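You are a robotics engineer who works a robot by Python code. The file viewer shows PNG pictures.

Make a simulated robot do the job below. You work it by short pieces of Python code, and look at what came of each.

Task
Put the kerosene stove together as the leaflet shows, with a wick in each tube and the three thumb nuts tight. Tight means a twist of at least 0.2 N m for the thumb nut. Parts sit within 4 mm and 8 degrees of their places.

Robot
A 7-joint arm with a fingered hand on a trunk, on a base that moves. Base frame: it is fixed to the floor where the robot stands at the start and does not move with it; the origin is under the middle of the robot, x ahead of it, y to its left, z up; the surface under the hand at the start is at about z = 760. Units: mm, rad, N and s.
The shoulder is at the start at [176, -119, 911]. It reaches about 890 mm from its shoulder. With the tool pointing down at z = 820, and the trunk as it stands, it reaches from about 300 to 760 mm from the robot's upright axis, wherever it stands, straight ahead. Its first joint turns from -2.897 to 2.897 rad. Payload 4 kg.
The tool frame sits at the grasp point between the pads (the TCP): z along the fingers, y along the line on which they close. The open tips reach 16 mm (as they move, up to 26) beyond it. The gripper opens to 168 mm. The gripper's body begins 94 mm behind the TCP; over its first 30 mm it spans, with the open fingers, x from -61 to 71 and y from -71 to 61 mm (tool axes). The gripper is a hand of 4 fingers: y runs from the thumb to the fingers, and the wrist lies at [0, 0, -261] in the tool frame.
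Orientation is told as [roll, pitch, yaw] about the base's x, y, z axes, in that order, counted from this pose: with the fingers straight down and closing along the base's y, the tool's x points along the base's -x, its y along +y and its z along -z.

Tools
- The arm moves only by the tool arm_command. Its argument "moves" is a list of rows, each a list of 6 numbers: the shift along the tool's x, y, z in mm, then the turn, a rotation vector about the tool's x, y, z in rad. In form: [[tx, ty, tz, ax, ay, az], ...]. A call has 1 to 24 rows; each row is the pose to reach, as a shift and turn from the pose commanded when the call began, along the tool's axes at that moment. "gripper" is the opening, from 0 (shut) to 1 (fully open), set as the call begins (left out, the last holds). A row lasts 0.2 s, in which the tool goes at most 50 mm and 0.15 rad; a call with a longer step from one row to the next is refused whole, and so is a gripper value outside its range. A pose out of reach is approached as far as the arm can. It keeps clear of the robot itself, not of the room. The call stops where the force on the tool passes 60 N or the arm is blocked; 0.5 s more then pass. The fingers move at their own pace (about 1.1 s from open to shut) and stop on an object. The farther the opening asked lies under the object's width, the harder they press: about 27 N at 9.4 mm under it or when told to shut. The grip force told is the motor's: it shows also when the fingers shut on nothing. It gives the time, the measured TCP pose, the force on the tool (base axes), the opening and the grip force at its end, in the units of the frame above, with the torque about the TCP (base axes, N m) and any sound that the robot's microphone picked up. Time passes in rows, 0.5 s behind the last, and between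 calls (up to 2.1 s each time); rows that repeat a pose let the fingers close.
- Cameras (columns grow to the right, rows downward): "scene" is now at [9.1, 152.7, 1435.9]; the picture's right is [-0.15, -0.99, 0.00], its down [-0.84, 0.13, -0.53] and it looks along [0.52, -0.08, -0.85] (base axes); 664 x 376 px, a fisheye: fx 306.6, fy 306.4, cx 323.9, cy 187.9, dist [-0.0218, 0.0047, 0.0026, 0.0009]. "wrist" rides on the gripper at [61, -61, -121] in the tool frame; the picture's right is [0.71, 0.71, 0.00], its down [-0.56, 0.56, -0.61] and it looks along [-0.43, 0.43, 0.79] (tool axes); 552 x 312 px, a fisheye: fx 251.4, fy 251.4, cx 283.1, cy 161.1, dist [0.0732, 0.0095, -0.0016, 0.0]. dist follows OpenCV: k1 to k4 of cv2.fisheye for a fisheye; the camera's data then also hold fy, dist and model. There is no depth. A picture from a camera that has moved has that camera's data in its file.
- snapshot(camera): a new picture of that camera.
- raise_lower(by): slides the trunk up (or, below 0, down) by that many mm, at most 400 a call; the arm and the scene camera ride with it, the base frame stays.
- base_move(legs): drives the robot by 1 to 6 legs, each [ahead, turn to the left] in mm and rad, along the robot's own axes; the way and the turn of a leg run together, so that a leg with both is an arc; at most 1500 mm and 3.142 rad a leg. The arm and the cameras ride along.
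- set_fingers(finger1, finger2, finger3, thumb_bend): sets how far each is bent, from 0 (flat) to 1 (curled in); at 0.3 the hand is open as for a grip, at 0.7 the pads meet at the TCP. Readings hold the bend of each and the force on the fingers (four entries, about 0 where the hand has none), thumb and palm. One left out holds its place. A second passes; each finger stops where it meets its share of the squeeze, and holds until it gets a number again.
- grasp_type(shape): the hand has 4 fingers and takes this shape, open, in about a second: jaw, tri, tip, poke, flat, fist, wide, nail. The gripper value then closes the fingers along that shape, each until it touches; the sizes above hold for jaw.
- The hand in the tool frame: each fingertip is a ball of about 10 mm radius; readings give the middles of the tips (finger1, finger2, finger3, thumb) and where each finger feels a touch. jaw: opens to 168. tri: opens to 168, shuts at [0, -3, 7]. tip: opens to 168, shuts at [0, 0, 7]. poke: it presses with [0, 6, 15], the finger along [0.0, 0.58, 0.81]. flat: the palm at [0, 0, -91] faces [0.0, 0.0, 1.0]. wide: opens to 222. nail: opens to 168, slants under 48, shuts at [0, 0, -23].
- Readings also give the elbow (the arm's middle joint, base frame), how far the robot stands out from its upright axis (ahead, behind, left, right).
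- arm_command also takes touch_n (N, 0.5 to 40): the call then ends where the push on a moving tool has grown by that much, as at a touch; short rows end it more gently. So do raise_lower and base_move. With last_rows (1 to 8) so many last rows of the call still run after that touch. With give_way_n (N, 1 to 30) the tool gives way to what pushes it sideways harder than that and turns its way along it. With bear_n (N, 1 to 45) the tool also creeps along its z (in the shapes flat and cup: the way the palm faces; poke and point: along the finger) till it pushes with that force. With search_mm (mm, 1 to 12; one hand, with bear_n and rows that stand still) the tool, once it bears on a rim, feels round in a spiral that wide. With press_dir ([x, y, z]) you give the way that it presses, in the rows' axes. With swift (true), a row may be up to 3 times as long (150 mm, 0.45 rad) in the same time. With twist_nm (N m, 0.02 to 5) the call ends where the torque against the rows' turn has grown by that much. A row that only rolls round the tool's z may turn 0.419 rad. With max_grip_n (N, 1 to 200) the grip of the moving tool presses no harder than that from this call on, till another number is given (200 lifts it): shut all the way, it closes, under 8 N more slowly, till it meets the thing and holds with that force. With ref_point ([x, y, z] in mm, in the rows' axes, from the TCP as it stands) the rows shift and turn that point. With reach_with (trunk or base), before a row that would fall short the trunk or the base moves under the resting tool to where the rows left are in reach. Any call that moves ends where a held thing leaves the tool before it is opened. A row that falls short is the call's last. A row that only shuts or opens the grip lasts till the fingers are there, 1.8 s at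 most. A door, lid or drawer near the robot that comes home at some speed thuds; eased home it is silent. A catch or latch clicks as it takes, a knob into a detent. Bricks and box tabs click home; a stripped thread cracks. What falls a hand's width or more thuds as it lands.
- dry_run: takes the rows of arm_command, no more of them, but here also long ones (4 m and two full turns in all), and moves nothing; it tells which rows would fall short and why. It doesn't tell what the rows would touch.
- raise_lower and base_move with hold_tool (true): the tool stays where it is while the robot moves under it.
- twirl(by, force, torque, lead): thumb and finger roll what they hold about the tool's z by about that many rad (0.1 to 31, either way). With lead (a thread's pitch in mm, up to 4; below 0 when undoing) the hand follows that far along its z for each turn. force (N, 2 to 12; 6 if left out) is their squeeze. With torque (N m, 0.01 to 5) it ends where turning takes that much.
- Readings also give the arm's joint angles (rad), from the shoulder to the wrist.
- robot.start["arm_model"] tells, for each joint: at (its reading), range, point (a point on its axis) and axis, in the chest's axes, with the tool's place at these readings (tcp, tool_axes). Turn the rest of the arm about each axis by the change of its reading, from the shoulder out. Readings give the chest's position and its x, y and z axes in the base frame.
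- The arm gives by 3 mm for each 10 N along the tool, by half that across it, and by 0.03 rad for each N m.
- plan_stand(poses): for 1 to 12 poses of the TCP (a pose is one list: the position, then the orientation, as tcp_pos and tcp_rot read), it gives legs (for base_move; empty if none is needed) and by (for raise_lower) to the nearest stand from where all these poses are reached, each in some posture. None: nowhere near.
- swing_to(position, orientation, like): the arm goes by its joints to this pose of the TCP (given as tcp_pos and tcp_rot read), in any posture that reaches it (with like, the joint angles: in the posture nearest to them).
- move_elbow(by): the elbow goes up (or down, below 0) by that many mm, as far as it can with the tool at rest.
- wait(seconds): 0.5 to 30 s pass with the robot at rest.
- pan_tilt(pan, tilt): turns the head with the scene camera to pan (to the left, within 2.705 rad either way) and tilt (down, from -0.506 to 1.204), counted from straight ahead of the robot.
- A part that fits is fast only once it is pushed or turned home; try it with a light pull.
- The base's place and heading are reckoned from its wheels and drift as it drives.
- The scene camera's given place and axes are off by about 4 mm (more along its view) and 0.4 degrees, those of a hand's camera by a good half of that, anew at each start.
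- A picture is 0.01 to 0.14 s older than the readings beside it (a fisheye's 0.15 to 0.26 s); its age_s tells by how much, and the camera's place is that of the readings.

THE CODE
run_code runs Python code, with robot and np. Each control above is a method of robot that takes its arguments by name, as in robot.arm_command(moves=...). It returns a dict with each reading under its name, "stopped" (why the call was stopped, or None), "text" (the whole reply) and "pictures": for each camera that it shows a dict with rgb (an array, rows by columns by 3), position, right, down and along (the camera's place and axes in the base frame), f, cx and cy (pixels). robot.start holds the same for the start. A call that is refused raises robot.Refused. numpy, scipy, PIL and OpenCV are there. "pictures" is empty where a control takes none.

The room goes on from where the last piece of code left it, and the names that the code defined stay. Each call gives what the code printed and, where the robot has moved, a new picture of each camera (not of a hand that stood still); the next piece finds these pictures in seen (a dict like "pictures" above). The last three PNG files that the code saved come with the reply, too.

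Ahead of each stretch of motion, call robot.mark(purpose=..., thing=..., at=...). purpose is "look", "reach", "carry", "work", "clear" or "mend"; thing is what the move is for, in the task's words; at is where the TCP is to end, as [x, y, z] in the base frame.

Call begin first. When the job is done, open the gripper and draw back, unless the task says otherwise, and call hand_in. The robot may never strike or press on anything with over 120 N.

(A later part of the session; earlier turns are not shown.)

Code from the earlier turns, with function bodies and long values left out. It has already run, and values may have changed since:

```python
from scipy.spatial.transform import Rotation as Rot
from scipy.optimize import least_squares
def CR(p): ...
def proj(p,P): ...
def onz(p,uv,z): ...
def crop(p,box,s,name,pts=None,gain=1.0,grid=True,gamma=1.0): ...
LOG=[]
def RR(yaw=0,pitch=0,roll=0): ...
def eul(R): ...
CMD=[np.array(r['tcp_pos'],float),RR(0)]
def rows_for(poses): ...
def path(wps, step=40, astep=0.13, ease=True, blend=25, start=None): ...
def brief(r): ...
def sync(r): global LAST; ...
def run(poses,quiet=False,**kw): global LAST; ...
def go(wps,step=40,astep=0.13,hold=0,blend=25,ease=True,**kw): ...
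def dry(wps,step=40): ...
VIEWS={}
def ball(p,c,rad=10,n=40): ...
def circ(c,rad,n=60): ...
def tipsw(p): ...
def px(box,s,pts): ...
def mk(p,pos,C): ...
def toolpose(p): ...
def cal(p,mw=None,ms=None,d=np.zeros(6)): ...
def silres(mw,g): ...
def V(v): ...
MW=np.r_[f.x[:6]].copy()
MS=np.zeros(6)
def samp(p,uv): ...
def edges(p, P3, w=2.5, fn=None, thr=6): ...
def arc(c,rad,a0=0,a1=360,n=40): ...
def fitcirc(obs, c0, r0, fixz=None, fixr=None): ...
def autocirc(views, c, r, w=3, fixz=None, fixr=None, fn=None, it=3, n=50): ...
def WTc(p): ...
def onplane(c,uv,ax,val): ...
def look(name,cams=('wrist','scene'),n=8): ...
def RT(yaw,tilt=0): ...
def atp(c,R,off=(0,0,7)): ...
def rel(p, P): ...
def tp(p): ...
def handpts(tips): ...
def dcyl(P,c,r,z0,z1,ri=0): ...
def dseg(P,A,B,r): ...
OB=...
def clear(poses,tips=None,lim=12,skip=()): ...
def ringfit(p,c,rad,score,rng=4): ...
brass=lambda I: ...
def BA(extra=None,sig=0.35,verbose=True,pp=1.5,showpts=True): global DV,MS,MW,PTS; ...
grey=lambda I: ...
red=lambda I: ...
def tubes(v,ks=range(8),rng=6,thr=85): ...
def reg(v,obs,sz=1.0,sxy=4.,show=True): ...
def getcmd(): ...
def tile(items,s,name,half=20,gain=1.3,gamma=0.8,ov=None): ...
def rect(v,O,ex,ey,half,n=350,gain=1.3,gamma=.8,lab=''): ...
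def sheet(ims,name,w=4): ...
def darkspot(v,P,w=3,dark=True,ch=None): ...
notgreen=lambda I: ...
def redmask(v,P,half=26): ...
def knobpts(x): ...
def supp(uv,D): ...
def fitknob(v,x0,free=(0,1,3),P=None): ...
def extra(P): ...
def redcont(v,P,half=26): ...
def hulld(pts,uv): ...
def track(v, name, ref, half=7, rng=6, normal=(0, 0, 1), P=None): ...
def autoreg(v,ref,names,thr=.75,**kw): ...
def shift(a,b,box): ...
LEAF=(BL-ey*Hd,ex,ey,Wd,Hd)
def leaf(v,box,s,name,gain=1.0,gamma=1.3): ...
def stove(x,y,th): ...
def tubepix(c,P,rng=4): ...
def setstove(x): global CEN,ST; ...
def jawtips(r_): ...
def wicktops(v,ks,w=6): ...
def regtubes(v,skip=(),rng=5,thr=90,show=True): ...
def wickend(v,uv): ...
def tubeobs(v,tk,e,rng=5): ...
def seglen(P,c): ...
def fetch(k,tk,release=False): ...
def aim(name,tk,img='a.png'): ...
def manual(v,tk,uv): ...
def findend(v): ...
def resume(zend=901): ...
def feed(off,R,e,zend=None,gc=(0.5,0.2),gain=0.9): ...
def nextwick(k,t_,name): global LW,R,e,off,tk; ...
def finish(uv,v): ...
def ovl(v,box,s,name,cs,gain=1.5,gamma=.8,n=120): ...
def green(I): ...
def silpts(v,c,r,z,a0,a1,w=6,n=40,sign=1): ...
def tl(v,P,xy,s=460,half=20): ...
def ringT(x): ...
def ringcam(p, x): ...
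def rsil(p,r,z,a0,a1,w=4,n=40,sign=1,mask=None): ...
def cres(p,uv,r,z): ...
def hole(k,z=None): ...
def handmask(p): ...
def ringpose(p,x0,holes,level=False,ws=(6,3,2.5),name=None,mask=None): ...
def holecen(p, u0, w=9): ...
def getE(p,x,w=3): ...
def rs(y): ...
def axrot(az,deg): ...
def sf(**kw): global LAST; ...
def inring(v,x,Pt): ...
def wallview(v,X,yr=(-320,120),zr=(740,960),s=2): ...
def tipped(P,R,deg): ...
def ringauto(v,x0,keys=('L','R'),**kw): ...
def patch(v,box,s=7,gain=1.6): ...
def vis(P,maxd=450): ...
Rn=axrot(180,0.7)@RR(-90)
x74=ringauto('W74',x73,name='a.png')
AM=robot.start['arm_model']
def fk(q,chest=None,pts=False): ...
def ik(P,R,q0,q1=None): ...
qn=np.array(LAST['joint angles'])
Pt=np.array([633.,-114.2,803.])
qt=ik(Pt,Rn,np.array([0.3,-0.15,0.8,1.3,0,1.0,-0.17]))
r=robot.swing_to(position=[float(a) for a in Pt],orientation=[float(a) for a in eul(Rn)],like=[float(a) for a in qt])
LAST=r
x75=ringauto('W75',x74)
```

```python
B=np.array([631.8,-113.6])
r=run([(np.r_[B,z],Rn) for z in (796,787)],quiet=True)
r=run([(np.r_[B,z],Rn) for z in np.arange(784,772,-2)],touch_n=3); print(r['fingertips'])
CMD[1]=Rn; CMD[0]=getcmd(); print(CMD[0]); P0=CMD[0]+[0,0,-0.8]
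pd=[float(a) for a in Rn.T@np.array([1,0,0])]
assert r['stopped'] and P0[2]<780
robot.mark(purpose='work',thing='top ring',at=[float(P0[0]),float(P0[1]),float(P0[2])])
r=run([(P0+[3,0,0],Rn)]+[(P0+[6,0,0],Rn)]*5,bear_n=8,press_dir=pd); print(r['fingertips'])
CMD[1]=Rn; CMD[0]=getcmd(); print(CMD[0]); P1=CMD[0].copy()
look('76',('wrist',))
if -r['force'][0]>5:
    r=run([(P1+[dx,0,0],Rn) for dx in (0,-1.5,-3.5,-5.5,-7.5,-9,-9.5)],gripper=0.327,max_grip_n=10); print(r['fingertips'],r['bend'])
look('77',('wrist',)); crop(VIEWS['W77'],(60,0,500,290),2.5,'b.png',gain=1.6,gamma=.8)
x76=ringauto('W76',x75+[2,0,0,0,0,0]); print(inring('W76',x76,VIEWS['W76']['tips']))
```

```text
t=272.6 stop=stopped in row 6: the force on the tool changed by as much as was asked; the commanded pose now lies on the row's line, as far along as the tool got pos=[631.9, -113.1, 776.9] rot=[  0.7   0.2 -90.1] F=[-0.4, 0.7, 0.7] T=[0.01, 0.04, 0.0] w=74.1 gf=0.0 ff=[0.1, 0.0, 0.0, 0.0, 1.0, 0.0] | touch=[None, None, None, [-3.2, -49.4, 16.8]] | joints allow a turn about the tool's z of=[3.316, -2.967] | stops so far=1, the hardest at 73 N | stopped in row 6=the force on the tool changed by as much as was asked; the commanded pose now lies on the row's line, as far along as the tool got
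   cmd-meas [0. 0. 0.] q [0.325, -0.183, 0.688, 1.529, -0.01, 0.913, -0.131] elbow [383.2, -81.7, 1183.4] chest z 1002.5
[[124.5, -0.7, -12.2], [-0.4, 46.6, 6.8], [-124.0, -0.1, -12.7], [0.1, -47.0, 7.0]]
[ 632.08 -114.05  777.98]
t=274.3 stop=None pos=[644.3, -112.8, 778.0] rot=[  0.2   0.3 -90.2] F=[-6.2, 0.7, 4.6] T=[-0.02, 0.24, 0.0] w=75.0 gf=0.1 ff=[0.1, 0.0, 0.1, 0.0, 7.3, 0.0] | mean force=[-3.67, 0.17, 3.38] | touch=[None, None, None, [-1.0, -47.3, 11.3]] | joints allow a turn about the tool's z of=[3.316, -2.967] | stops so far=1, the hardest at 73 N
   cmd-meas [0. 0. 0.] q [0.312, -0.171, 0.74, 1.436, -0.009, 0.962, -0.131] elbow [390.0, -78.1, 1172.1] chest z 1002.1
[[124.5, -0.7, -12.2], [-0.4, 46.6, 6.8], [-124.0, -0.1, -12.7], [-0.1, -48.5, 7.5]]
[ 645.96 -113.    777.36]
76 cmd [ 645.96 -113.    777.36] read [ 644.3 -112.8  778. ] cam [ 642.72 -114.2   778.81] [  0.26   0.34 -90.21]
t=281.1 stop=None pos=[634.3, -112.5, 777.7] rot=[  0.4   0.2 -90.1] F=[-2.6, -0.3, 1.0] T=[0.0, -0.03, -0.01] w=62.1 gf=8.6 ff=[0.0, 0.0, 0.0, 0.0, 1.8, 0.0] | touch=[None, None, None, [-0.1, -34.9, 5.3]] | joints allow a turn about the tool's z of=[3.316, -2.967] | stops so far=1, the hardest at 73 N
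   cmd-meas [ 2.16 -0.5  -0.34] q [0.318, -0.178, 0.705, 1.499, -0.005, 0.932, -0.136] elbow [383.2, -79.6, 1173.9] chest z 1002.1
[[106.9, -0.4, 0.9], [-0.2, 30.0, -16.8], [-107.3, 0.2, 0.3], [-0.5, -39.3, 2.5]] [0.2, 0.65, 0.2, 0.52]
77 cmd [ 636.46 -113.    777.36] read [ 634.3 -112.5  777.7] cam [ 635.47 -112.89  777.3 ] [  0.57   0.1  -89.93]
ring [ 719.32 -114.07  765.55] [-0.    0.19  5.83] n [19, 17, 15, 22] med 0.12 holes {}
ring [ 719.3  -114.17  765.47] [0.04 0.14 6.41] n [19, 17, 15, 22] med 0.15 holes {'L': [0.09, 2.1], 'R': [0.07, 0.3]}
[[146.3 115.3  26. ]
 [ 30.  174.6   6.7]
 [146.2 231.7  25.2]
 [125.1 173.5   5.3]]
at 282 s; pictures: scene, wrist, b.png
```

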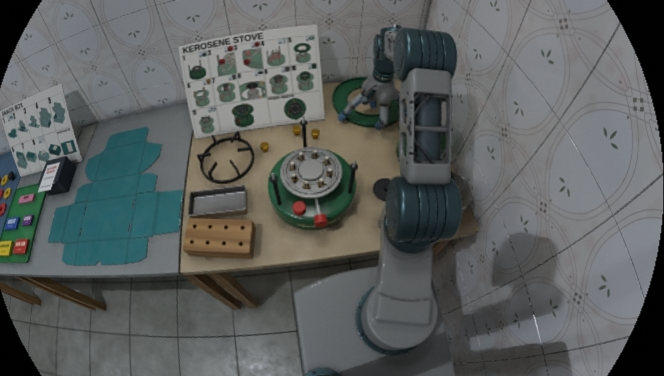

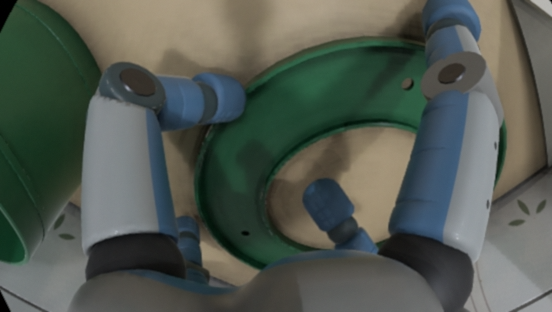

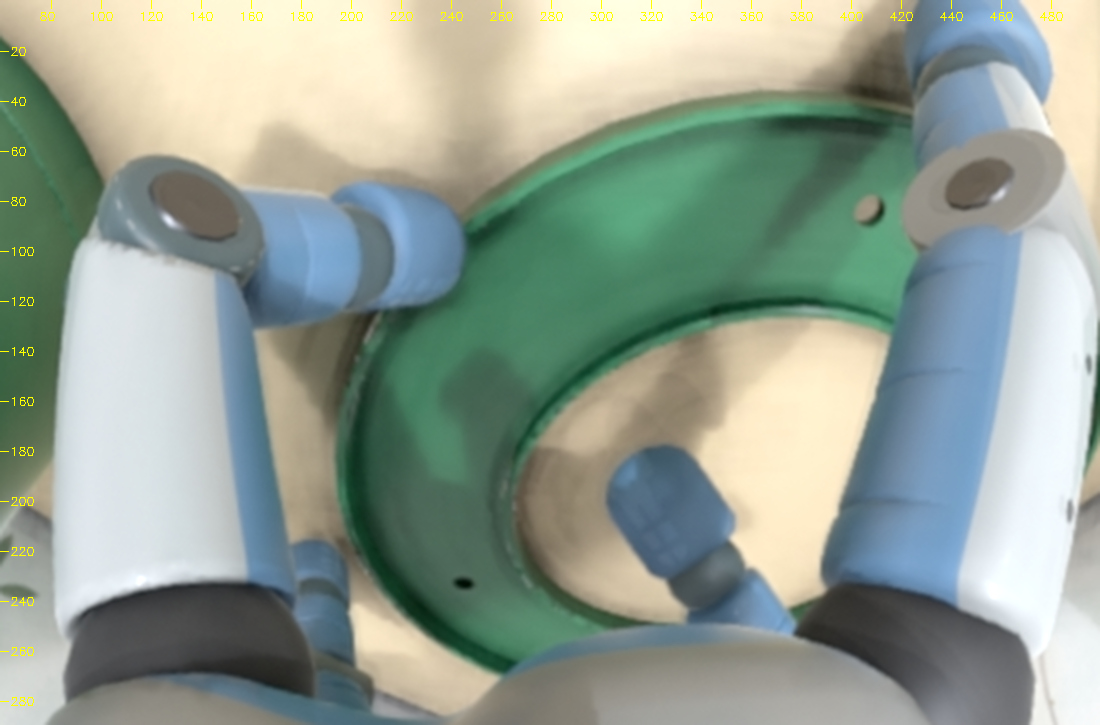

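```python
for k in ('nutA','nutB','nutC'): print(k,vis(PTS[k],300))
tile([(v,PTS['nutB']-[0,0,10]) for v in ('W58','W60','W19','W20','W5','W6')],440,'a.png',half=25,gain=1.5)
```

```text
nutA [('W19', [335.0, 233.0], 297, 55), ('W20', [351.0, 274.0], 272, 65), ('W21', [351.0, 273.0], 272, 64)]
nutB [('W6', [350.0, 267.0], 274, 67), ('W7', [351.0, 269.0], 273, 67), ('W19', [324.0, 201.0], 252, 48), ('W20', [338.0, 247.0], 222, 58), ('W21', [337.0, 245.0], 222, 58), ('W40', [127.0, 76.0], 287, 37), ('W58', [518.0, 49.0], 197, 48), ('W59', [537.0, 52.0], 189, 50), ('W60', [523.0, 26.0], 198, 48)]
nutC []
at 282 s; pictures: a.png
```

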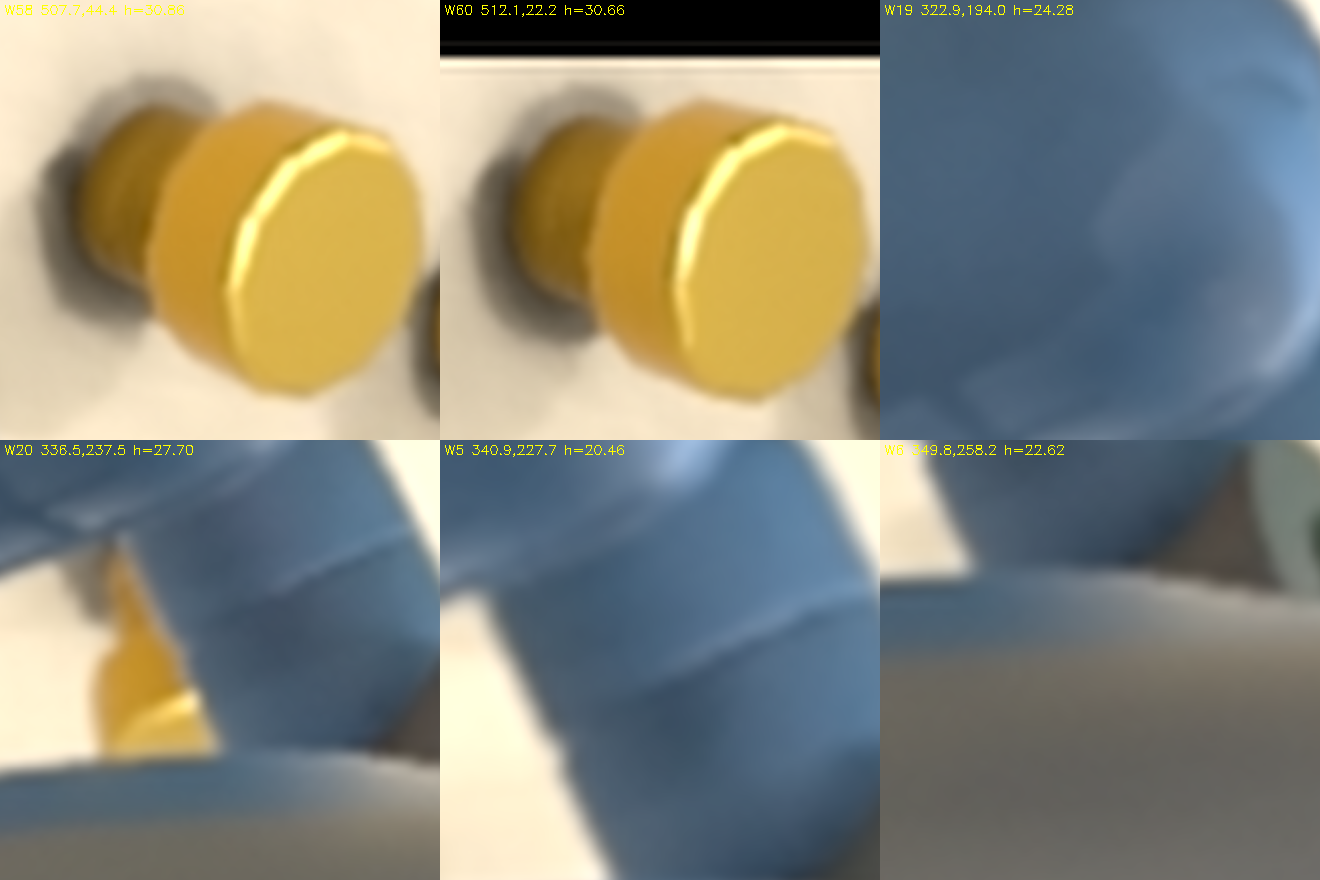

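```python
P_=PTS['nutB']-[0,0,10]
def T2(v,xy): return tl(v,P_,xy,440,25)
top58=[(232,290),(240,230),(270,180),(305,145),(345,130),(390,145),(415,190),(424,250),(412,305),(385,350),(350,380),(305,398),(262,385),(240,345)]
hb58=[(265,100),(225,118),(185,160),(158,210),(147,265),(160,310),(190,350)]
ft58=[(195,115),(160,103),(120,118),(90,160),(78,205),(92,250),(130,280)]
for z0 in (760.5,765.3):
    p=V('W58')
    def rs(x):
        q=mk(p,p['position']-[x[0],x[1],0],CR(p))
        return np.r_[cres(q,np.array([T2('W58',a) for a in top58]),x[2],x[3]),cres(q,np.array([T2('W58',a) for a in hb58]),x[2],x[4]),cres(q,np.array([T2('W58',a) for a in ft58]),x[5],z0)]
    s=least_squares(rs,[581,84,12,786,776,8]); print(z0,s.x,np.abs(s.fun).mean())
# casing foot with free height
for vs_ in (('W53','W63','W69','W70','W73','W74'),):
    obs=[]
    for v in vs_:
        p=V(v); az=np.degrees(np.arctan2(*(p['position'][:2]-[478.5,-212.5])[::-1]))
        q=mk(p,p['position']-[478.5,-212.5,0],CR(p)); uv=rsil(q,67,763,az-60,az+60,7,40,1,handmask(p)); obs.append((p,uv)); print(v,len(uv))
    print(fitcirc([o for o in obs if len(o[1])],np.array([478.5,-212.5,763]),67))
print(MW,MS)
```

```text
760.5 [583.6   89.33  12.45 785.97 775.19   9.11] 0.2788473067869991
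765.3 [581.57  85.13  12.07 790.   779.54   8.83] 0.278847247023447
W53 22
W63 24
W69 13
W70 19
W73 19
W74 17
(array([ 478.63, -216.52,  757.76]), np.float64(70.91494175020922), np.float64(0.39531080343015157))
[-1.18  2.48  0.48 -0.    0.    0.  ] [ -3.65  -3.42 -10.06  -0.     0.01  -0.01]
at 282 s; pictures: none, as the robot has not moved
```

```python
robot.mark(purpose='work',thing='top ring',at=[612.,-113.,778.])
r=sf(finger1=0.05,finger3=0.05,thumb_bend=0.52)
CMD[1]=Rn; CMD[0]=getcmd(); print(CMD[0]); P0=np.array([CMD[0][0],-113.3,777.4])
r=run([(P0+[4,0,0],Rn),(P0+[8,0,0],Rn)]+[(P0+[10,0,0],Rn)]*3,bear_n=8,press_dir=pd); print(r['fingertips'])
CMD[1]=Rn; CMD[0]=getcmd(); print(CMD[0]); P1=CMD[0].copy()
if -r['force'][0]>5:
    r=sf(thumb_bend=1.0)
look('78',('wrist',)); crop(VIEWS['W78'],(60,0,500,290),2.5,'b.png',gain=1.6,gamma=.8)
```

```text
t=283.2 stop=None pos=[637.1, -112.1, 776.9] rot=[  0.5   0.2 -90. ] F=[0.6, 0.1, 3.5] T=[-0.02, 0.15, 0.02] w=118.0 gf=1.4 ff=[0.1, 0.0, 0.0, 0.1, 2.8, 0.0] | mean force=[-1.03, -0.12, 2.62] | touch=[None, None, None, [-1.2, -55.4, 18.0]] | stops so far=1, the hardest at 73 N
[[121.3, 0.2, -10.2], [-0.3, 32.5, -18.5], [-123.2, -0.1, -12.5], [0.3, -51.3, 7.6]] [0.07, 0.64, 0.06, 0.51]
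[ 637.03 -113.03  776.91]
t=284.4 stop=None pos=[645.7, -112.0, 779.0] rot=[ -0.1   0.1 -89.9] F=[-8.6, 0.1, 2.9] T=[0.0, 0.22, 0.0] w=120.5 gf=4.3 ff=[0.0, 0.0, 0.0, 0.0, 9.9, 0.0] | mean force=[-5.41, -0.39, 4.08] | touch=[None, None, None, [-0.3, -46.8, 9.4]] | joints allow a turn about the tool's z of=[3.316, -2.967] | stops so far=1, the hardest at 73 N
   cmd-meas [0. 0. 0.] q [0.307, -0.168, 0.75, 1.419, -0.003, 0.976, -0.136] elbow [393.5, -80.2, 1169.7] chest z 1002.9
[[123.7, -0.4, -13.1], [-0.3, 32.5, -18.5], [-122.8, 0.1, -12.2], [0.2, -48.5, 8.7]]
[ 648.93 -112.95  777.28]
t=285.3 stop=None pos=[645.7, -112.0, 779.1] rot=[ -0.1   0.1 -89.9] F=[-8.1, 0.2, 1.9] T=[-0.07, 0.25, -0.04] w=120.5 gf=5.3 ff=[0.0, 0.0, 0.0, 0.0, 10.4, 0.0] | mean force=[-8.65, 0.15, 3.12] | touch=[None, None, None, [-0.3, -46.6, 10.2]] | stops so far=1, the hardest at 73 N
[[123.7, -0.4, -13.1], [-0.3, 32.5, -18.5], [-122.8, 0.1, -12.2], [0.2, -48.5, 8.7]] [0.05, 0.64, 0.06, 0.52]
78 cmd [ 648.93 -112.95  777.28] read [ 645.7 -112.   779.1] cam [ 644.41 -114.36  777.92] [ -0.12   0.04 -90.04]
at 285 s; pictures: scene, wrist, b.png
```

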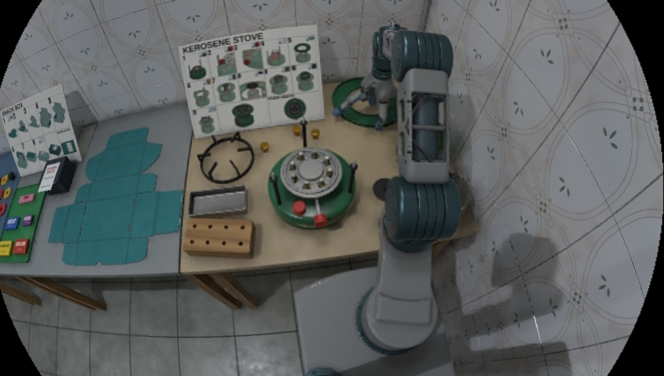

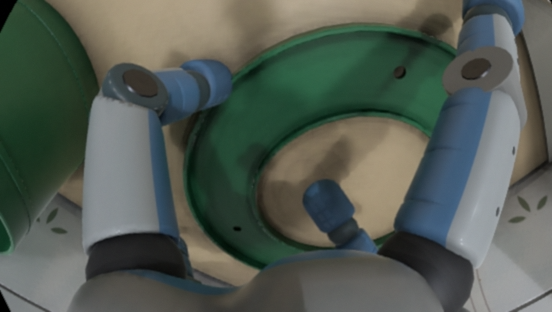

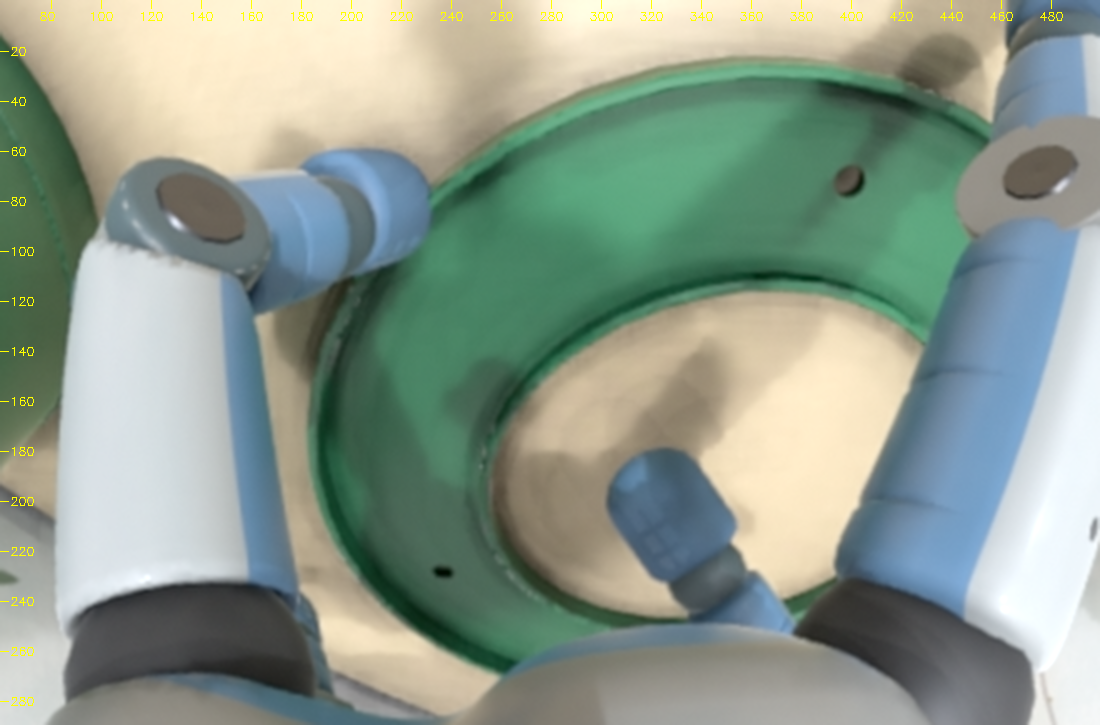

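```python
r=run([(P1+[dx,0,0],Rn) for dx in (-1,-3,-5.5,-8,-10.5,-13,-15)]); print(r['fingertips'],r['bend'])
look('79',('wrist',)); crop(VIEWS['W79'],(60,0,500,290),2.5,'b.png',gain=1.6,gamma=.8)
x78=ringauto('W78',x76); x79=ringauto('W79',x78+[0,0,2,0,0.02,0]); print(inring('W79',x79,LAST['fingertips']))
```

```text
t=287.2 stop=None pos=[631.7, -114.3, 778.0] rot=[  0.4   0.1 -90. ] F=[-4.2, 0.3, 1.0] T=[0.01, -0.08, 0.01] w=116.2 gf=0.4 ff=[0.1, 0.0, 0.1, 0.0, 2.0, 0.0] | touch=[None, None, None, [0.1, -32.7, 6.5]] | joints allow a turn about the tool's z of=[3.316, -2.967] | stops so far=1, the hardest at 73 N
   cmd-meas [ 2.23  1.35 -0.72] q [0.319, -0.178, 0.696, 1.515, -0.005, 0.923, -0.136] elbow [381.8, -80.8, 1179.5] chest z 1002.9
[[123.7, -0.4, -13.1], [-0.3, 32.5, -18.5], [-122.8, 0.1, -12.2], [0.5, -36.9, 5.8]] [0.05, 0.64, 0.06, 0.56]
79 cmd [ 633.93 -112.95  777.28] read [ 631.7 -114.3  778. ] cam [ 631.79 -113.24  777.82] [  0.29   0.18 -90.01]
ring [ 720.25 -115.03  764.9 ] [-0.07  0.16  6.41] n [20, 19, 14, 23] med 0.14 holes {}
ring [ 720.27 -114.95  764.97] [-0.06  0.18  7.46] n [20, 19, 14, 23] med 0.13 holes {'L': [-0.08, 1.2], 'R': [-0.2, -0.02]}
ring [ 719.82 -113.72  765.17] [0.14 0.09 7.46] n [18, 14, 13, 22] med 0.13 holes {}
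ring [ 719.8  -113.77  765.14] [0.16 0.06 7.56] n [18, 14, 13, 22] med 0.11 holes {'L': [0.02, 0.61], 'R': [0.01, 0.14]}
[[152.5 117.9  25.7]
 [ 55.6 172.2  31.3]
 [150.6 226.7  24.8]
 [124.9 172.    6.6]]
at 287 s; pictures: scene, wrist, b.png
```

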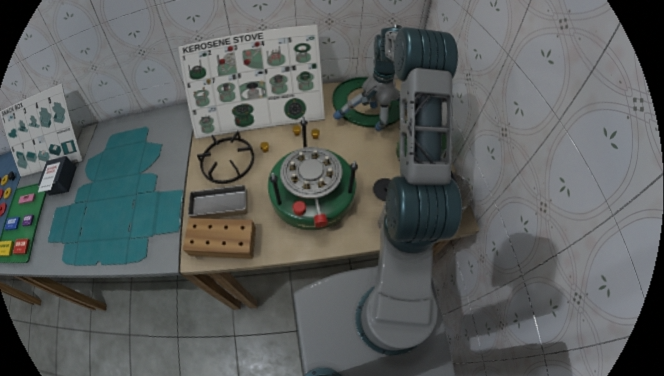

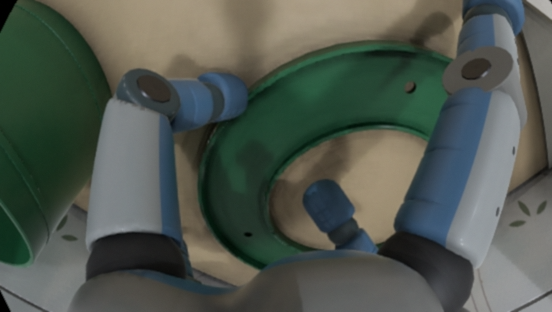

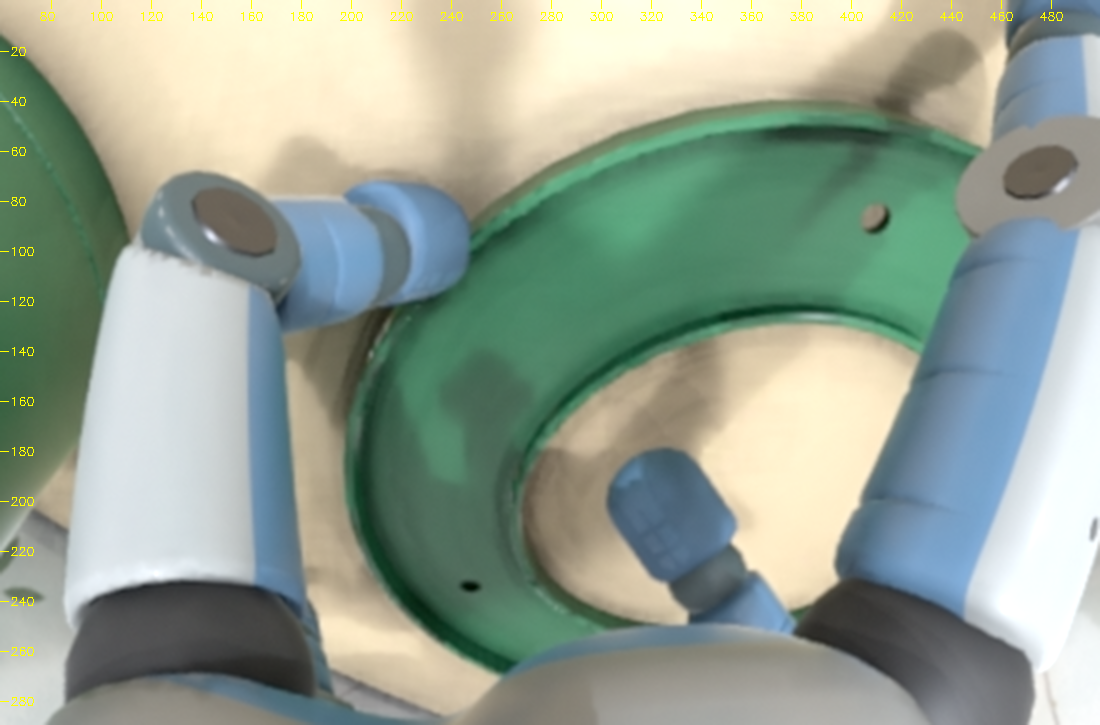

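```python
r=sf(thumb_bend=0.555)
CMD[1]=Rn; CMD[0]=getcmd(); P0=np.array([CMD[0][0],-113.6,777.0])
r=run([(P0+[3,0,0],Rn)]+[(P0+[5,0,0],Rn)]*3,bear_n=9,press_dir=pd,max_grip_n=200); print(r['fingertips'])
CMD[1]=Rn; CMD[0]=getcmd(); print(CMD[0]); P1=CMD[0].copy()
THt=np.array(LAST['fingertips'][3]); THW=P1+Rn@THt
def wheel(deg,dz,dy=0,dx=0):
    Q=axrot(0,-deg); return (THW+Q@(P1-THW)+[dx,dy,dz],Q@Rn)
ps=[wheel(*a) for a in ((2,0.3),(6,0.8),(11,1.5),(16,3),(20,6),(22,10),(22,13),(22,14))]
print(dry(ps).split('\n')[0][:200], clear(ps,lim=25,skip=('table',)))
if -r['force'][0]>5:
    r=run(ps+[ps[-1]]); print(r['fingertips'])
look('80'); crop(VIEWS['W80'],(60,0,500,290),2.5,'b.png',gain=1.6,gamma=.8)
```

```text
t=288.6 stop=None pos=[631.9, -114.5, 778.2] rot=[  0.2   0.1 -90. ] F=[-2.0, 0.6, 2.4] T=[0.01, 0.15, 0.04] w=117.5 gf=1.6 ff=[0.0, 0.1, 0.0, 0.0, 3.8, 0.0] | mean force=[-1.47, 0.12, 3.09] | touch=[None, None, None, [-1.6, -40.3, 14.9]] | stops so far=1, the hardest at 73 N
[[123.7, -0.4, -13.1], [-0.3, 32.5, -18.5], [-122.8, 0.1, -12.2], [0.2, -39.6, 6.6]] [0.05, 0.64, 0.06, 0.56]
t=289.9 stop=None pos=[637.3, -114.4, 776.3] rot=[ -0.2   0.1 -90.1] F=[-12.7, 0.5, 0.2] T=[0.03, 0.05, -0.05] w=117.7 gf=6.4 ff=[0.1, 0.1, 0.0, 0.0, 12.4, 0.1] | mean force=[-7.96, 0.24, 4.18] | touch=[None, None, None, [-0.1, -38.4, 5.7]] | joints allow a turn about the tool's z of=[3.316, -2.967] | stops so far=1, the hardest at 73 N
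   cmd-meas [0. 0. 0.] q [0.312, -0.169, 0.731, 1.459, -0.005, 0.956, -0.14] elbow [388.4, -81.7, 1174.5] chest z 1002.8
[[123.7, -0.4, -13.1], [-0.3, 32.5, -18.5], [-122.8, 0.1, -12.2], [0.0, -42.1, 4.3]]
[ 644.1  -113.9   776.41]
every row is in reach {}
t=292.3 stop=None pos=[634.6, -116.2, 805.0] rot=[ 21.8   0.  -90.2] F=[-5.6, 0.3, -1.2] T=[-0.03, 0.13, -0.07] w=118.9 gf=3.3 ff=[0.1, 0.1, 0.0, 0.0, 6.9, 0.0] | touch=[None, None, None, [-0.6, -42.1, 8.0]] | joints allow a turn about the tool's z of=[3.316, -2.967] | stops so far=1, the hardest at 73 N
   cmd-meas [4.63 2.3  0.81] q [0.387, -0.229, 0.401, 1.983, -0.061, 0.379, -0.12] elbow [317.9, -85.0, 1229.0] chest z 1002.9
[[123.7, -0.4, -13.1], [-0.3, 32.5, -18.5], [-122.8, 0.1, -12.2], [-0.2, -46.3, 7.0]]
80 cmd [ 639.23 -113.9   805.81] read [ 634.6 -116.2  805. ] cam [ 633.47 -115.99  804.32] [ 21.77   0.03 -90.14]
at 293 s; pictures: scene, wrist, b.png
```

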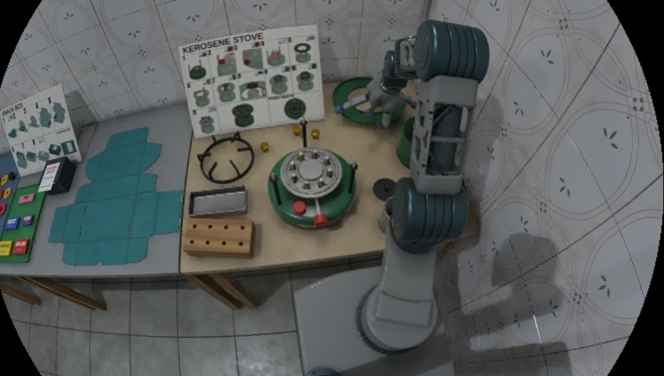

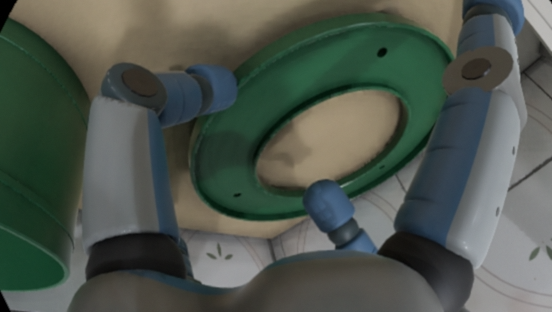

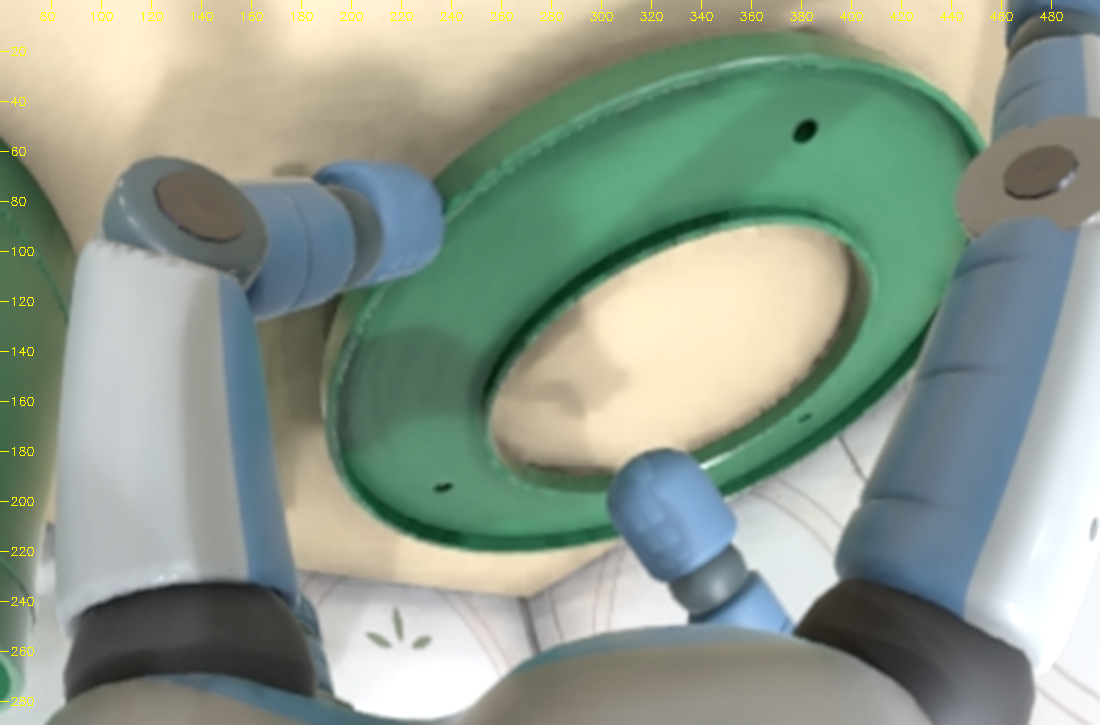

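```python
H80={'L':holecen(V('W80'),(381.5,52),8),'R':holecen(V('W80'),(237,194.5),6),'F':(381.5,166.7)}
x80=ringpose(V('W80'),x79+[0,0,7,0,0.055,0],H80,name='a.png'); print(inring('W80',x80,LAST['fingertips']),inring('W80',x80,[t_ for t_ in LAST['touch'] if t_]))
crop(VIEWS['W80'],(170,30,290,130),9,'b.png',gain=1.8,gamma=.8)
crop(VIEWS['S80'],(320,65,420,140),10,'c.png',gain=1.4)
```

```text
ring [ 716.4  -114.96  769.42] [0.05 3.08 7.51] n [45, 21, 11, 25] med 0.33 holes {'L': [-0.11, 0.36], 'R': [-0.23, 0.06], 'F': [-0.17, -0.07]}
[[152.3 118.8  42.1]
 [ 63.  173.7  60.8]
 [153.1 226.5  41.5]
 [123.8 173.    4.6]] [[119.5 173.2   5.4]]
at 293 s; pictures: a.png, b.png, c.png
```

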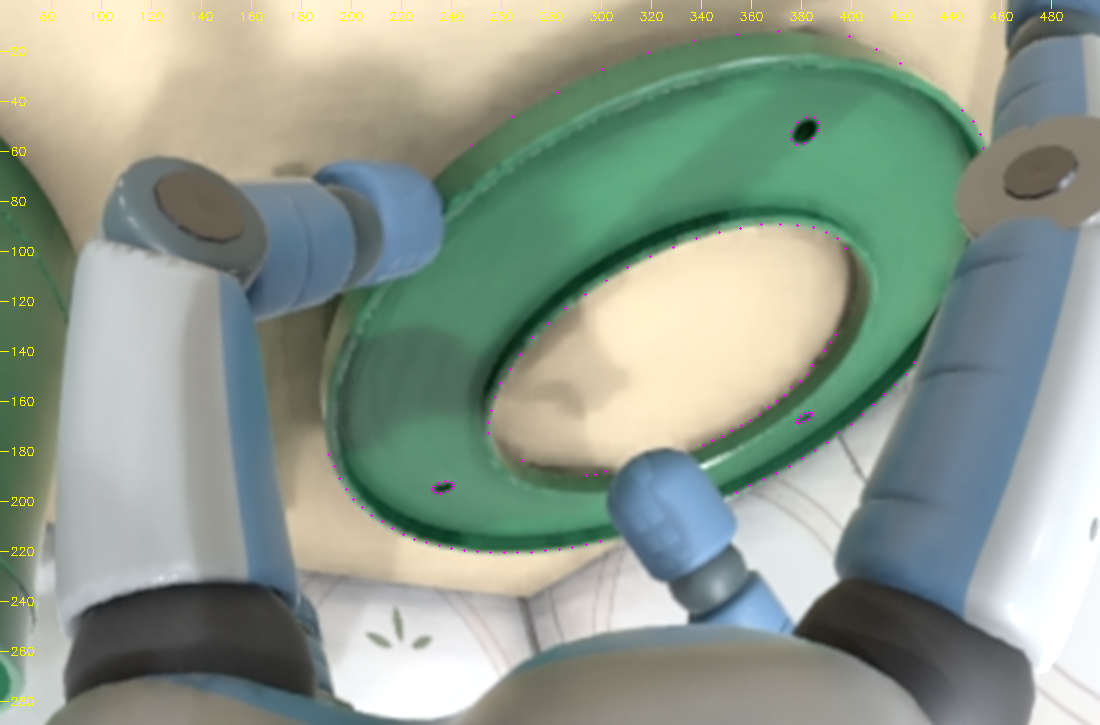

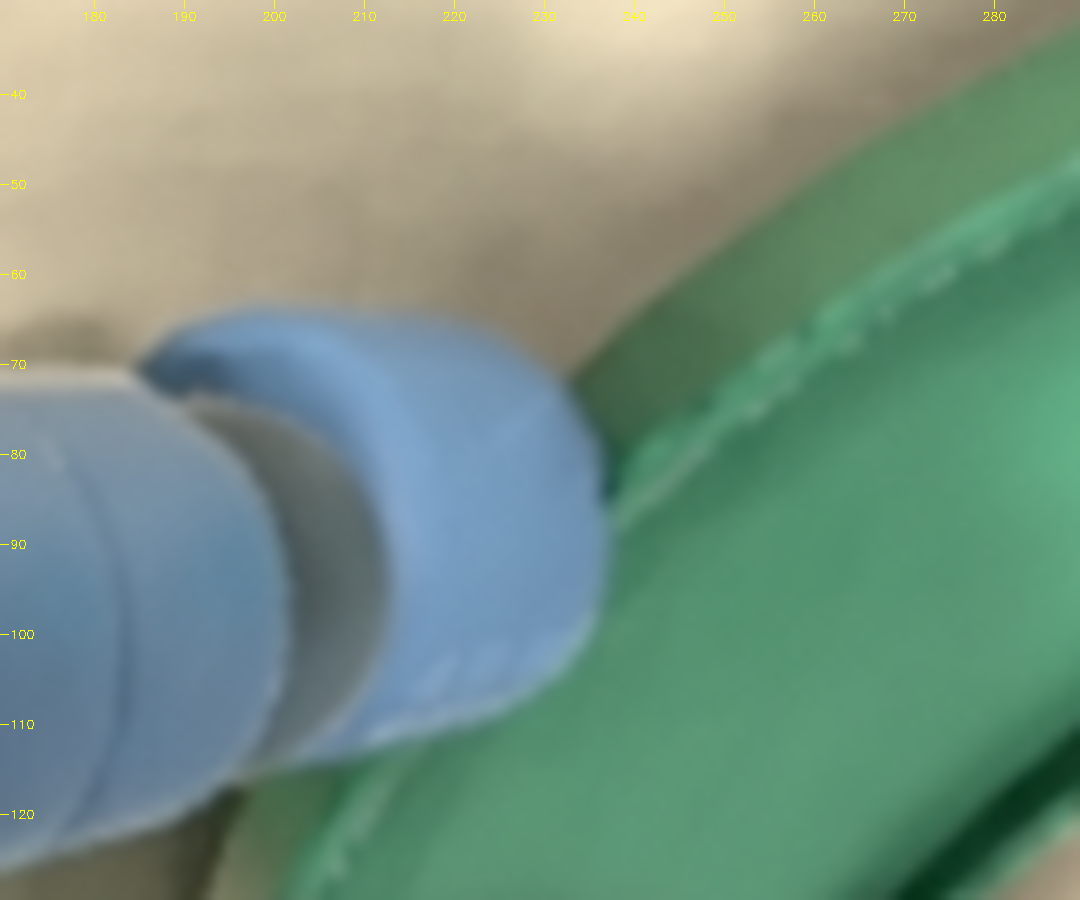

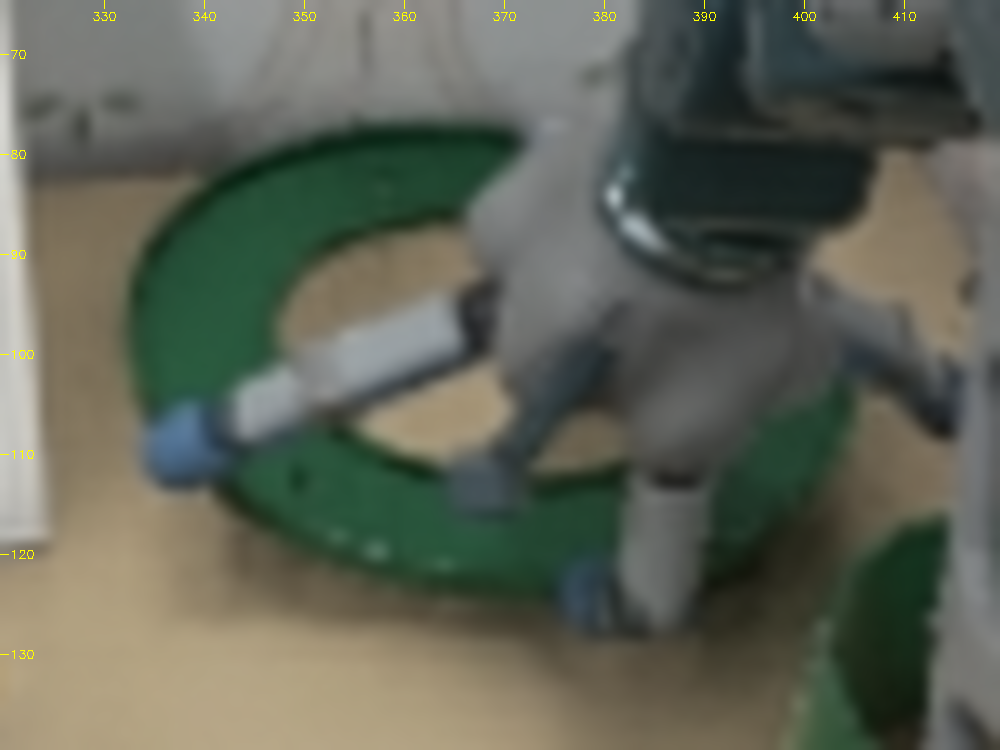

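```python
t,R=tp(V('W80')); print((t+R@np.array(LAST['fingertips'][3])))
# leaflet stand: right-hand foot, from W50
print(onz(V('W50'),np.array([[483,76],[445,215],[458,222],[487,218]],float),760.5))
Pc=CMD[0].copy(); Rc=CMD[1]
Rj=RR(-145); NB=np.array([582.,86.])
robot.mark(purpose='mend',thing='top ring',at=[float(Pc[0]-12),float(Pc[1]),float(Pc[2]-10)])
ps=[(Pc+d,Rc) for d in ([0,0,-3],[0,0,-7],[-1,0,-10],[-5,0,-10.5],[-11,0,-10])]
wps=[(Pc+[-16,0,25],axrot(0,-14)@RR(-90)),([610,-70,850],RR(-105))]
ps2=path(wps,35,blend=12,start=ps[-1]); print(clear(ps+ps2,lim=25,skip=('table',)), clear([ps2[-1]],jawtips(94),lim=40,skip=('table',)))
r=run(ps+ps2)
r=robot.grasp_type(shape='jaw'); LAST=r; LOG.append(r['text']); print(r['fingertips'])
```

```text
[ 593.07 -116.08  780.64]
[[652.08  55.16 760.5 ]
 [825.66  76.2  760.5 ]
 [845.24 104.44 760.5 ]
 [847.77 155.25 760.5 ]]
{'casing': (21.2, 'f3dist', [610.0, -70.0, 850.0])} {'casing': (36.6, 'f3dist', [610.0, -70.0, 850.0])}
t=295.3 stop=None pos=[609.8, -69.1, 850.8] rot=[  -0.1    0.1 -104.9] F=[0.4, 0.9, -0.6] T=[-0.02, 0.0, 0.01] w=113.5 gf=0.2 ff=[0.1, 0.1, 0.0, 0.1, 0.0, 0.1] | joints allow a turn about the tool's z of=[2.967, -3.316] | stops so far=1, the hardest at 73 N
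   cmd-meas [ 0.2 -0.9 -0.8] q [0.239, -0.162, 0.471, 1.607, -0.002, 1.063, 0.187] elbow [342.1, -50.3, 1219.4] chest z 1002.3
[[95.1, 0.1, 5.6], [0.5, 89.9, 7.8], [-94.1, -0.1, 6.9], [-0.4, -92.9, 6.9]]
at 296 s; pictures: scene, wrist
```

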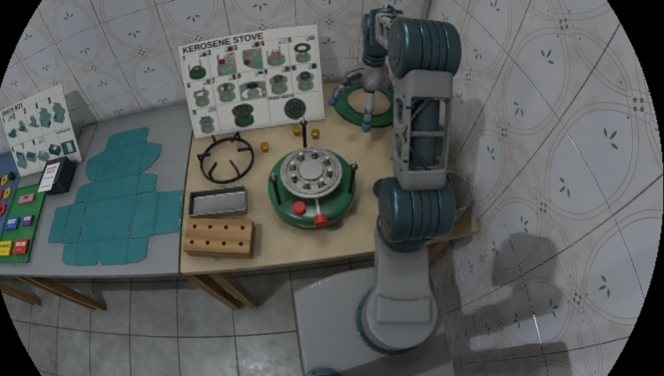

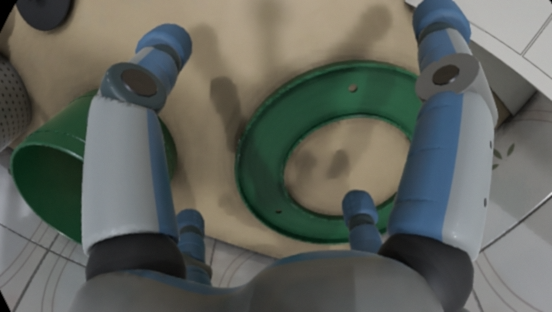

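```python
O_,ex_,ey_,W_,H_=LEAF; nl=np.cross(ex_,ey_); nl*=-np.sign(nl[0])
def dleaf(P):
    Q=P-O_; a=Q@ex_; b=Q@ey_; c=Q@nl; return np.sqrt(np.maximum(np.maximum(-a,a-W_),0)**2+np.maximum(np.maximum(-b,b-H_-8),0)**2+c**2)
OB['leaflet']=dleaf; OB['backwall']=lambda P:843-P[:,0]
wps=[([592,45,848],Rj),(np.r_[NB,832],Rj),(np.r_[NB,815],Rj)]
print(clear(path(wps,8,blend=12)[:6],jawtips(80),lim=25),clear(path(wps,8,blend=12)[6:]+[(np.r_[NB,787],Rj)],jawtips(31),lim=25))
robot.mark(purpose='reach',thing='thumb nut',at=[582.,86.,787.5])
r=go(wps,40,blend=12,hold=1,gripper=0.25)
look('81',('wrist',)); crop(VIEWS['W81'],(200,30,400,200),5,'a.png',gain=1.5,gamma=.8,pts=np.vstack([proj(V('W81'),circ([582,86,786],12.3,24)),proj(V('W81'),circ([603,138,786],12.3,24))]))
```

```text
{} {'table': (7.7, 'f1dist', [582.0, 86.0, 787.0]), 'leaflet': (24.6, 'f1dist', [582.0, 86.0, 787.0])}
t=298.6 stop=None pos=[580.3, 87.1, 815.8] rot=[   0.2   -0.1 -144.8] F=[0.2, -0.2, 0.1] T=[-0.01, -0.01, 0.0] w=43.3 gf=0.1 ff=[0.0, 0.0, 0.0, 0.1, 0.1, 0.0] | joints allow a turn about the tool's z of=[1.92, -4.363] | stops so far=1, the hardest at 73 N
   cmd-meas [ 1.7 -1.1 -0.8] q [-0.077, -0.113, 0.435, 1.806, 0.005, 0.901, 1.145] elbow [338.7, 38.7, 1221.9] chest z 1002.3
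81 cmd [582.  86. 815.] read [580.3  87.1 815.8] cam [578.89  85.76 814.7 ] [   0.05   -0.14 -144.9 ]
at 299 s; pictures: scene, wrist, a.png
```

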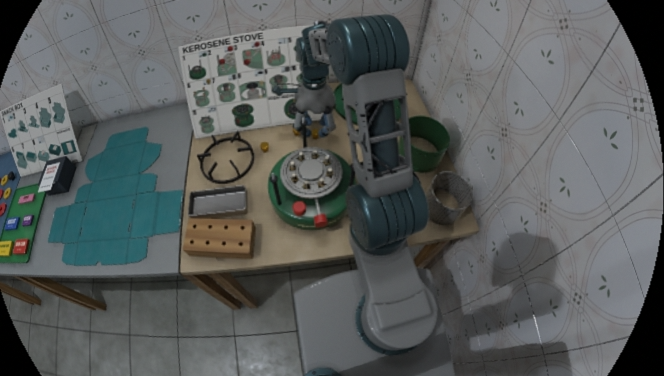

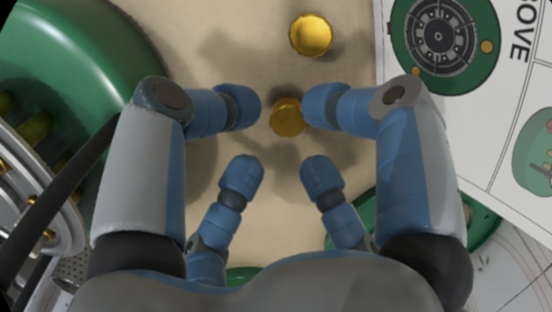

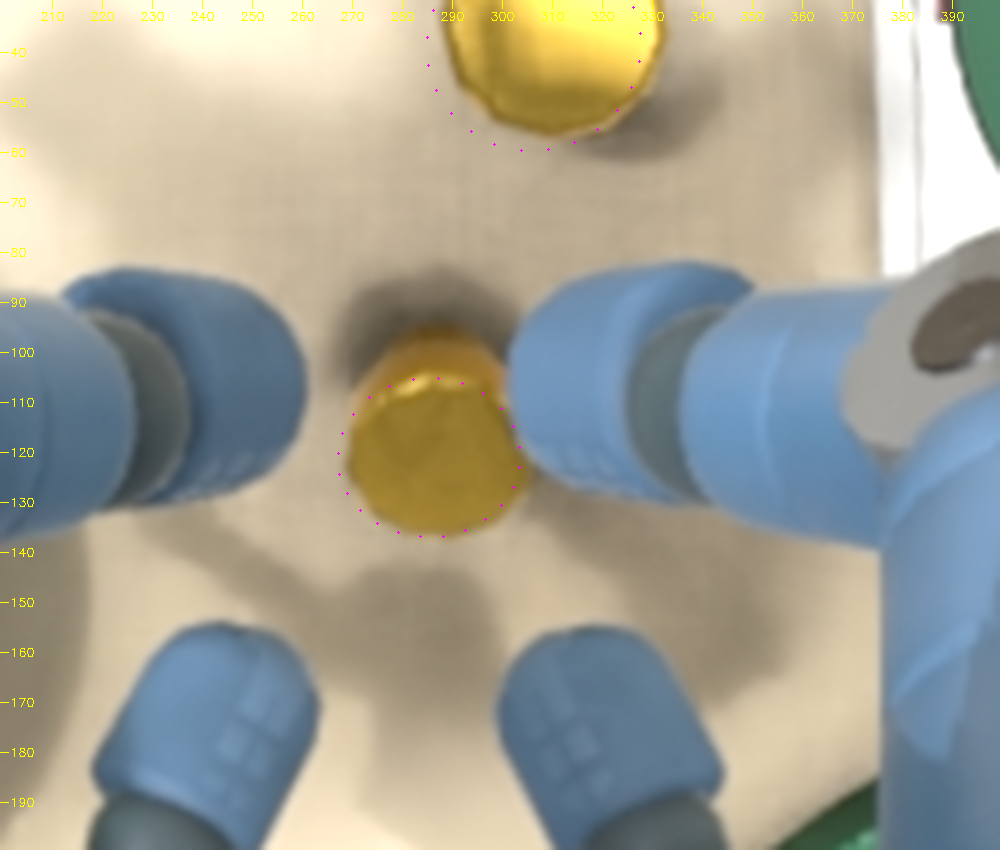

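```python
p=V('W81'); nb=onz(p,np.array([287.5,120.7]),786); na=onz(p,np.array([310.8,35.2]),786); print(nb,na); PTS['nutA']=na
G=np.r_[CMD[0][:2]+0.75*(nb-tp(p)[0])[:2],787.5]; print(G)
r=run([(G+[-1,0,18],Rj),(G+[0,0,7],Rj),(G+[0,0,1.5],Rj),(G,Rj)],quiet=True)
r=run([(G,Rj)]*2,gripper=0.0,max_grip_n=8); print(r['fingertips'])
ff=r['finger forces']; assert min(ff[0],ff[1],ff[2],ff[4])>2
look('82',('wrist',))
D=np.array([693.5,-161.]); Rn0=RR(-90)
robot.mark(purpose='carry',thing='thumb nut',at=[float(D[0]),float(D[1]),787.5])
wps=[(G+[0,-5,45],Rj),([610,10,845],RR(-130)),(np.r_[D+[-8,12],835],Rn0),(np.r_[D,805],Rn0)]
print(clear(path(wps,8,blend=16),jawtips(20),lim=25))
r=go(wps,42,blend=16,hold=1)
look('83',('wrist',)); x83=ringauto('W83',x79,keys=(),name='a.png'); print(tp(V('W83'))[0]-x83[:3])
```

```text
[583.57  86.45 786.  ] [605.81 139.92 786.  ]
[585.51  86.52 787.5 ]
t=301.1 stop=None pos=[583.8, 85.3, 787.0] rot=[   0.2   -0.1 -144.8] F=[-0.7, -0.5, -0.2] T=[0.01, 0.01, -0.01] w=20.5 gf=6.0 ff=[3.2, 5.0, 4.1, 0.0, 5.5, 0.0] | mean force=[-0.04, 0.02, 0.08] | touch=[[13.9, 1.3, 6.8], [0.1, 13.4, 6.9], [-13.3, 1.0, 6.6], [-0.3, -11.5, 7.4]] | joints allow a turn about the tool's z of=[1.92, -4.363] | stops so far=1, the hardest at 73 N
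   cmd-meas [1.71 1.22 0.5 ] q [-0.079, -0.11, 0.506, 1.801, 0.003, 0.836, 1.143] elbow [352.3, 42.7, 1215.4] chest z 1002.3
[[19.4, -0.3, 6.4], [0.0, 21.1, 6.5], [-20.6, 0.2, 6.8], [0.1, -18.7, 6.6]]
82 cmd [585.51  86.52 787.5 ] read [583.8  85.3 787. ] cam [582.99  86.72 788.09] [  -0.06   -0.06 -144.83]
{'table': (12.2, 'f1dist', [586.0, 86.0, 791.0])}
t=303.8 stop=None pos=[690.4, -159.1, 803.9] rot=[  0.1   0.1 -90. ] F=[-0.2, -0.1, -1.3] T=[-0.02, -0.03, 0.01] w=19.8 gf=8.0 ff=[5.9, 8.2, 6.8, 0.0, 8.3, 0.1] | touch=[[13.1, 1.0, 5.6], [0.0, 13.8, 8.0], [-12.7, 1.2, 7.1], [0.2, -12.3, 6.7]] | joints allow a turn about the tool's z of=[3.316, -2.793] | stops so far=1, the hardest at 73 N
   cmd-meas [ 3.1 -1.9  1.1] q [0.298, -0.079, 0.937, 0.981, -0.009, 1.223, -0.211] elbow [415.3, -99.9, 1126.6] chest z 1002.3
83 cmd [ 693.5 -161.   805. ] read [ 690.4 -159.1  803.9] cam [ 691.04 -159.56  804.19] [  0.06   0.16 -89.99]
ring [ 720.69 -116.1   765.21] [ 1.12 -0.52  7.56] n [30, 22, 17] med 0.43 holes {}
ring [ 720.7  -116.04  765.17] [ 1.17 -0.42  7.56] n [29, 23, 17] med 0.37 holes {}
[-29.66 -43.52  39.02]
at 304 s; pictures: scene, wrist, a.png
```

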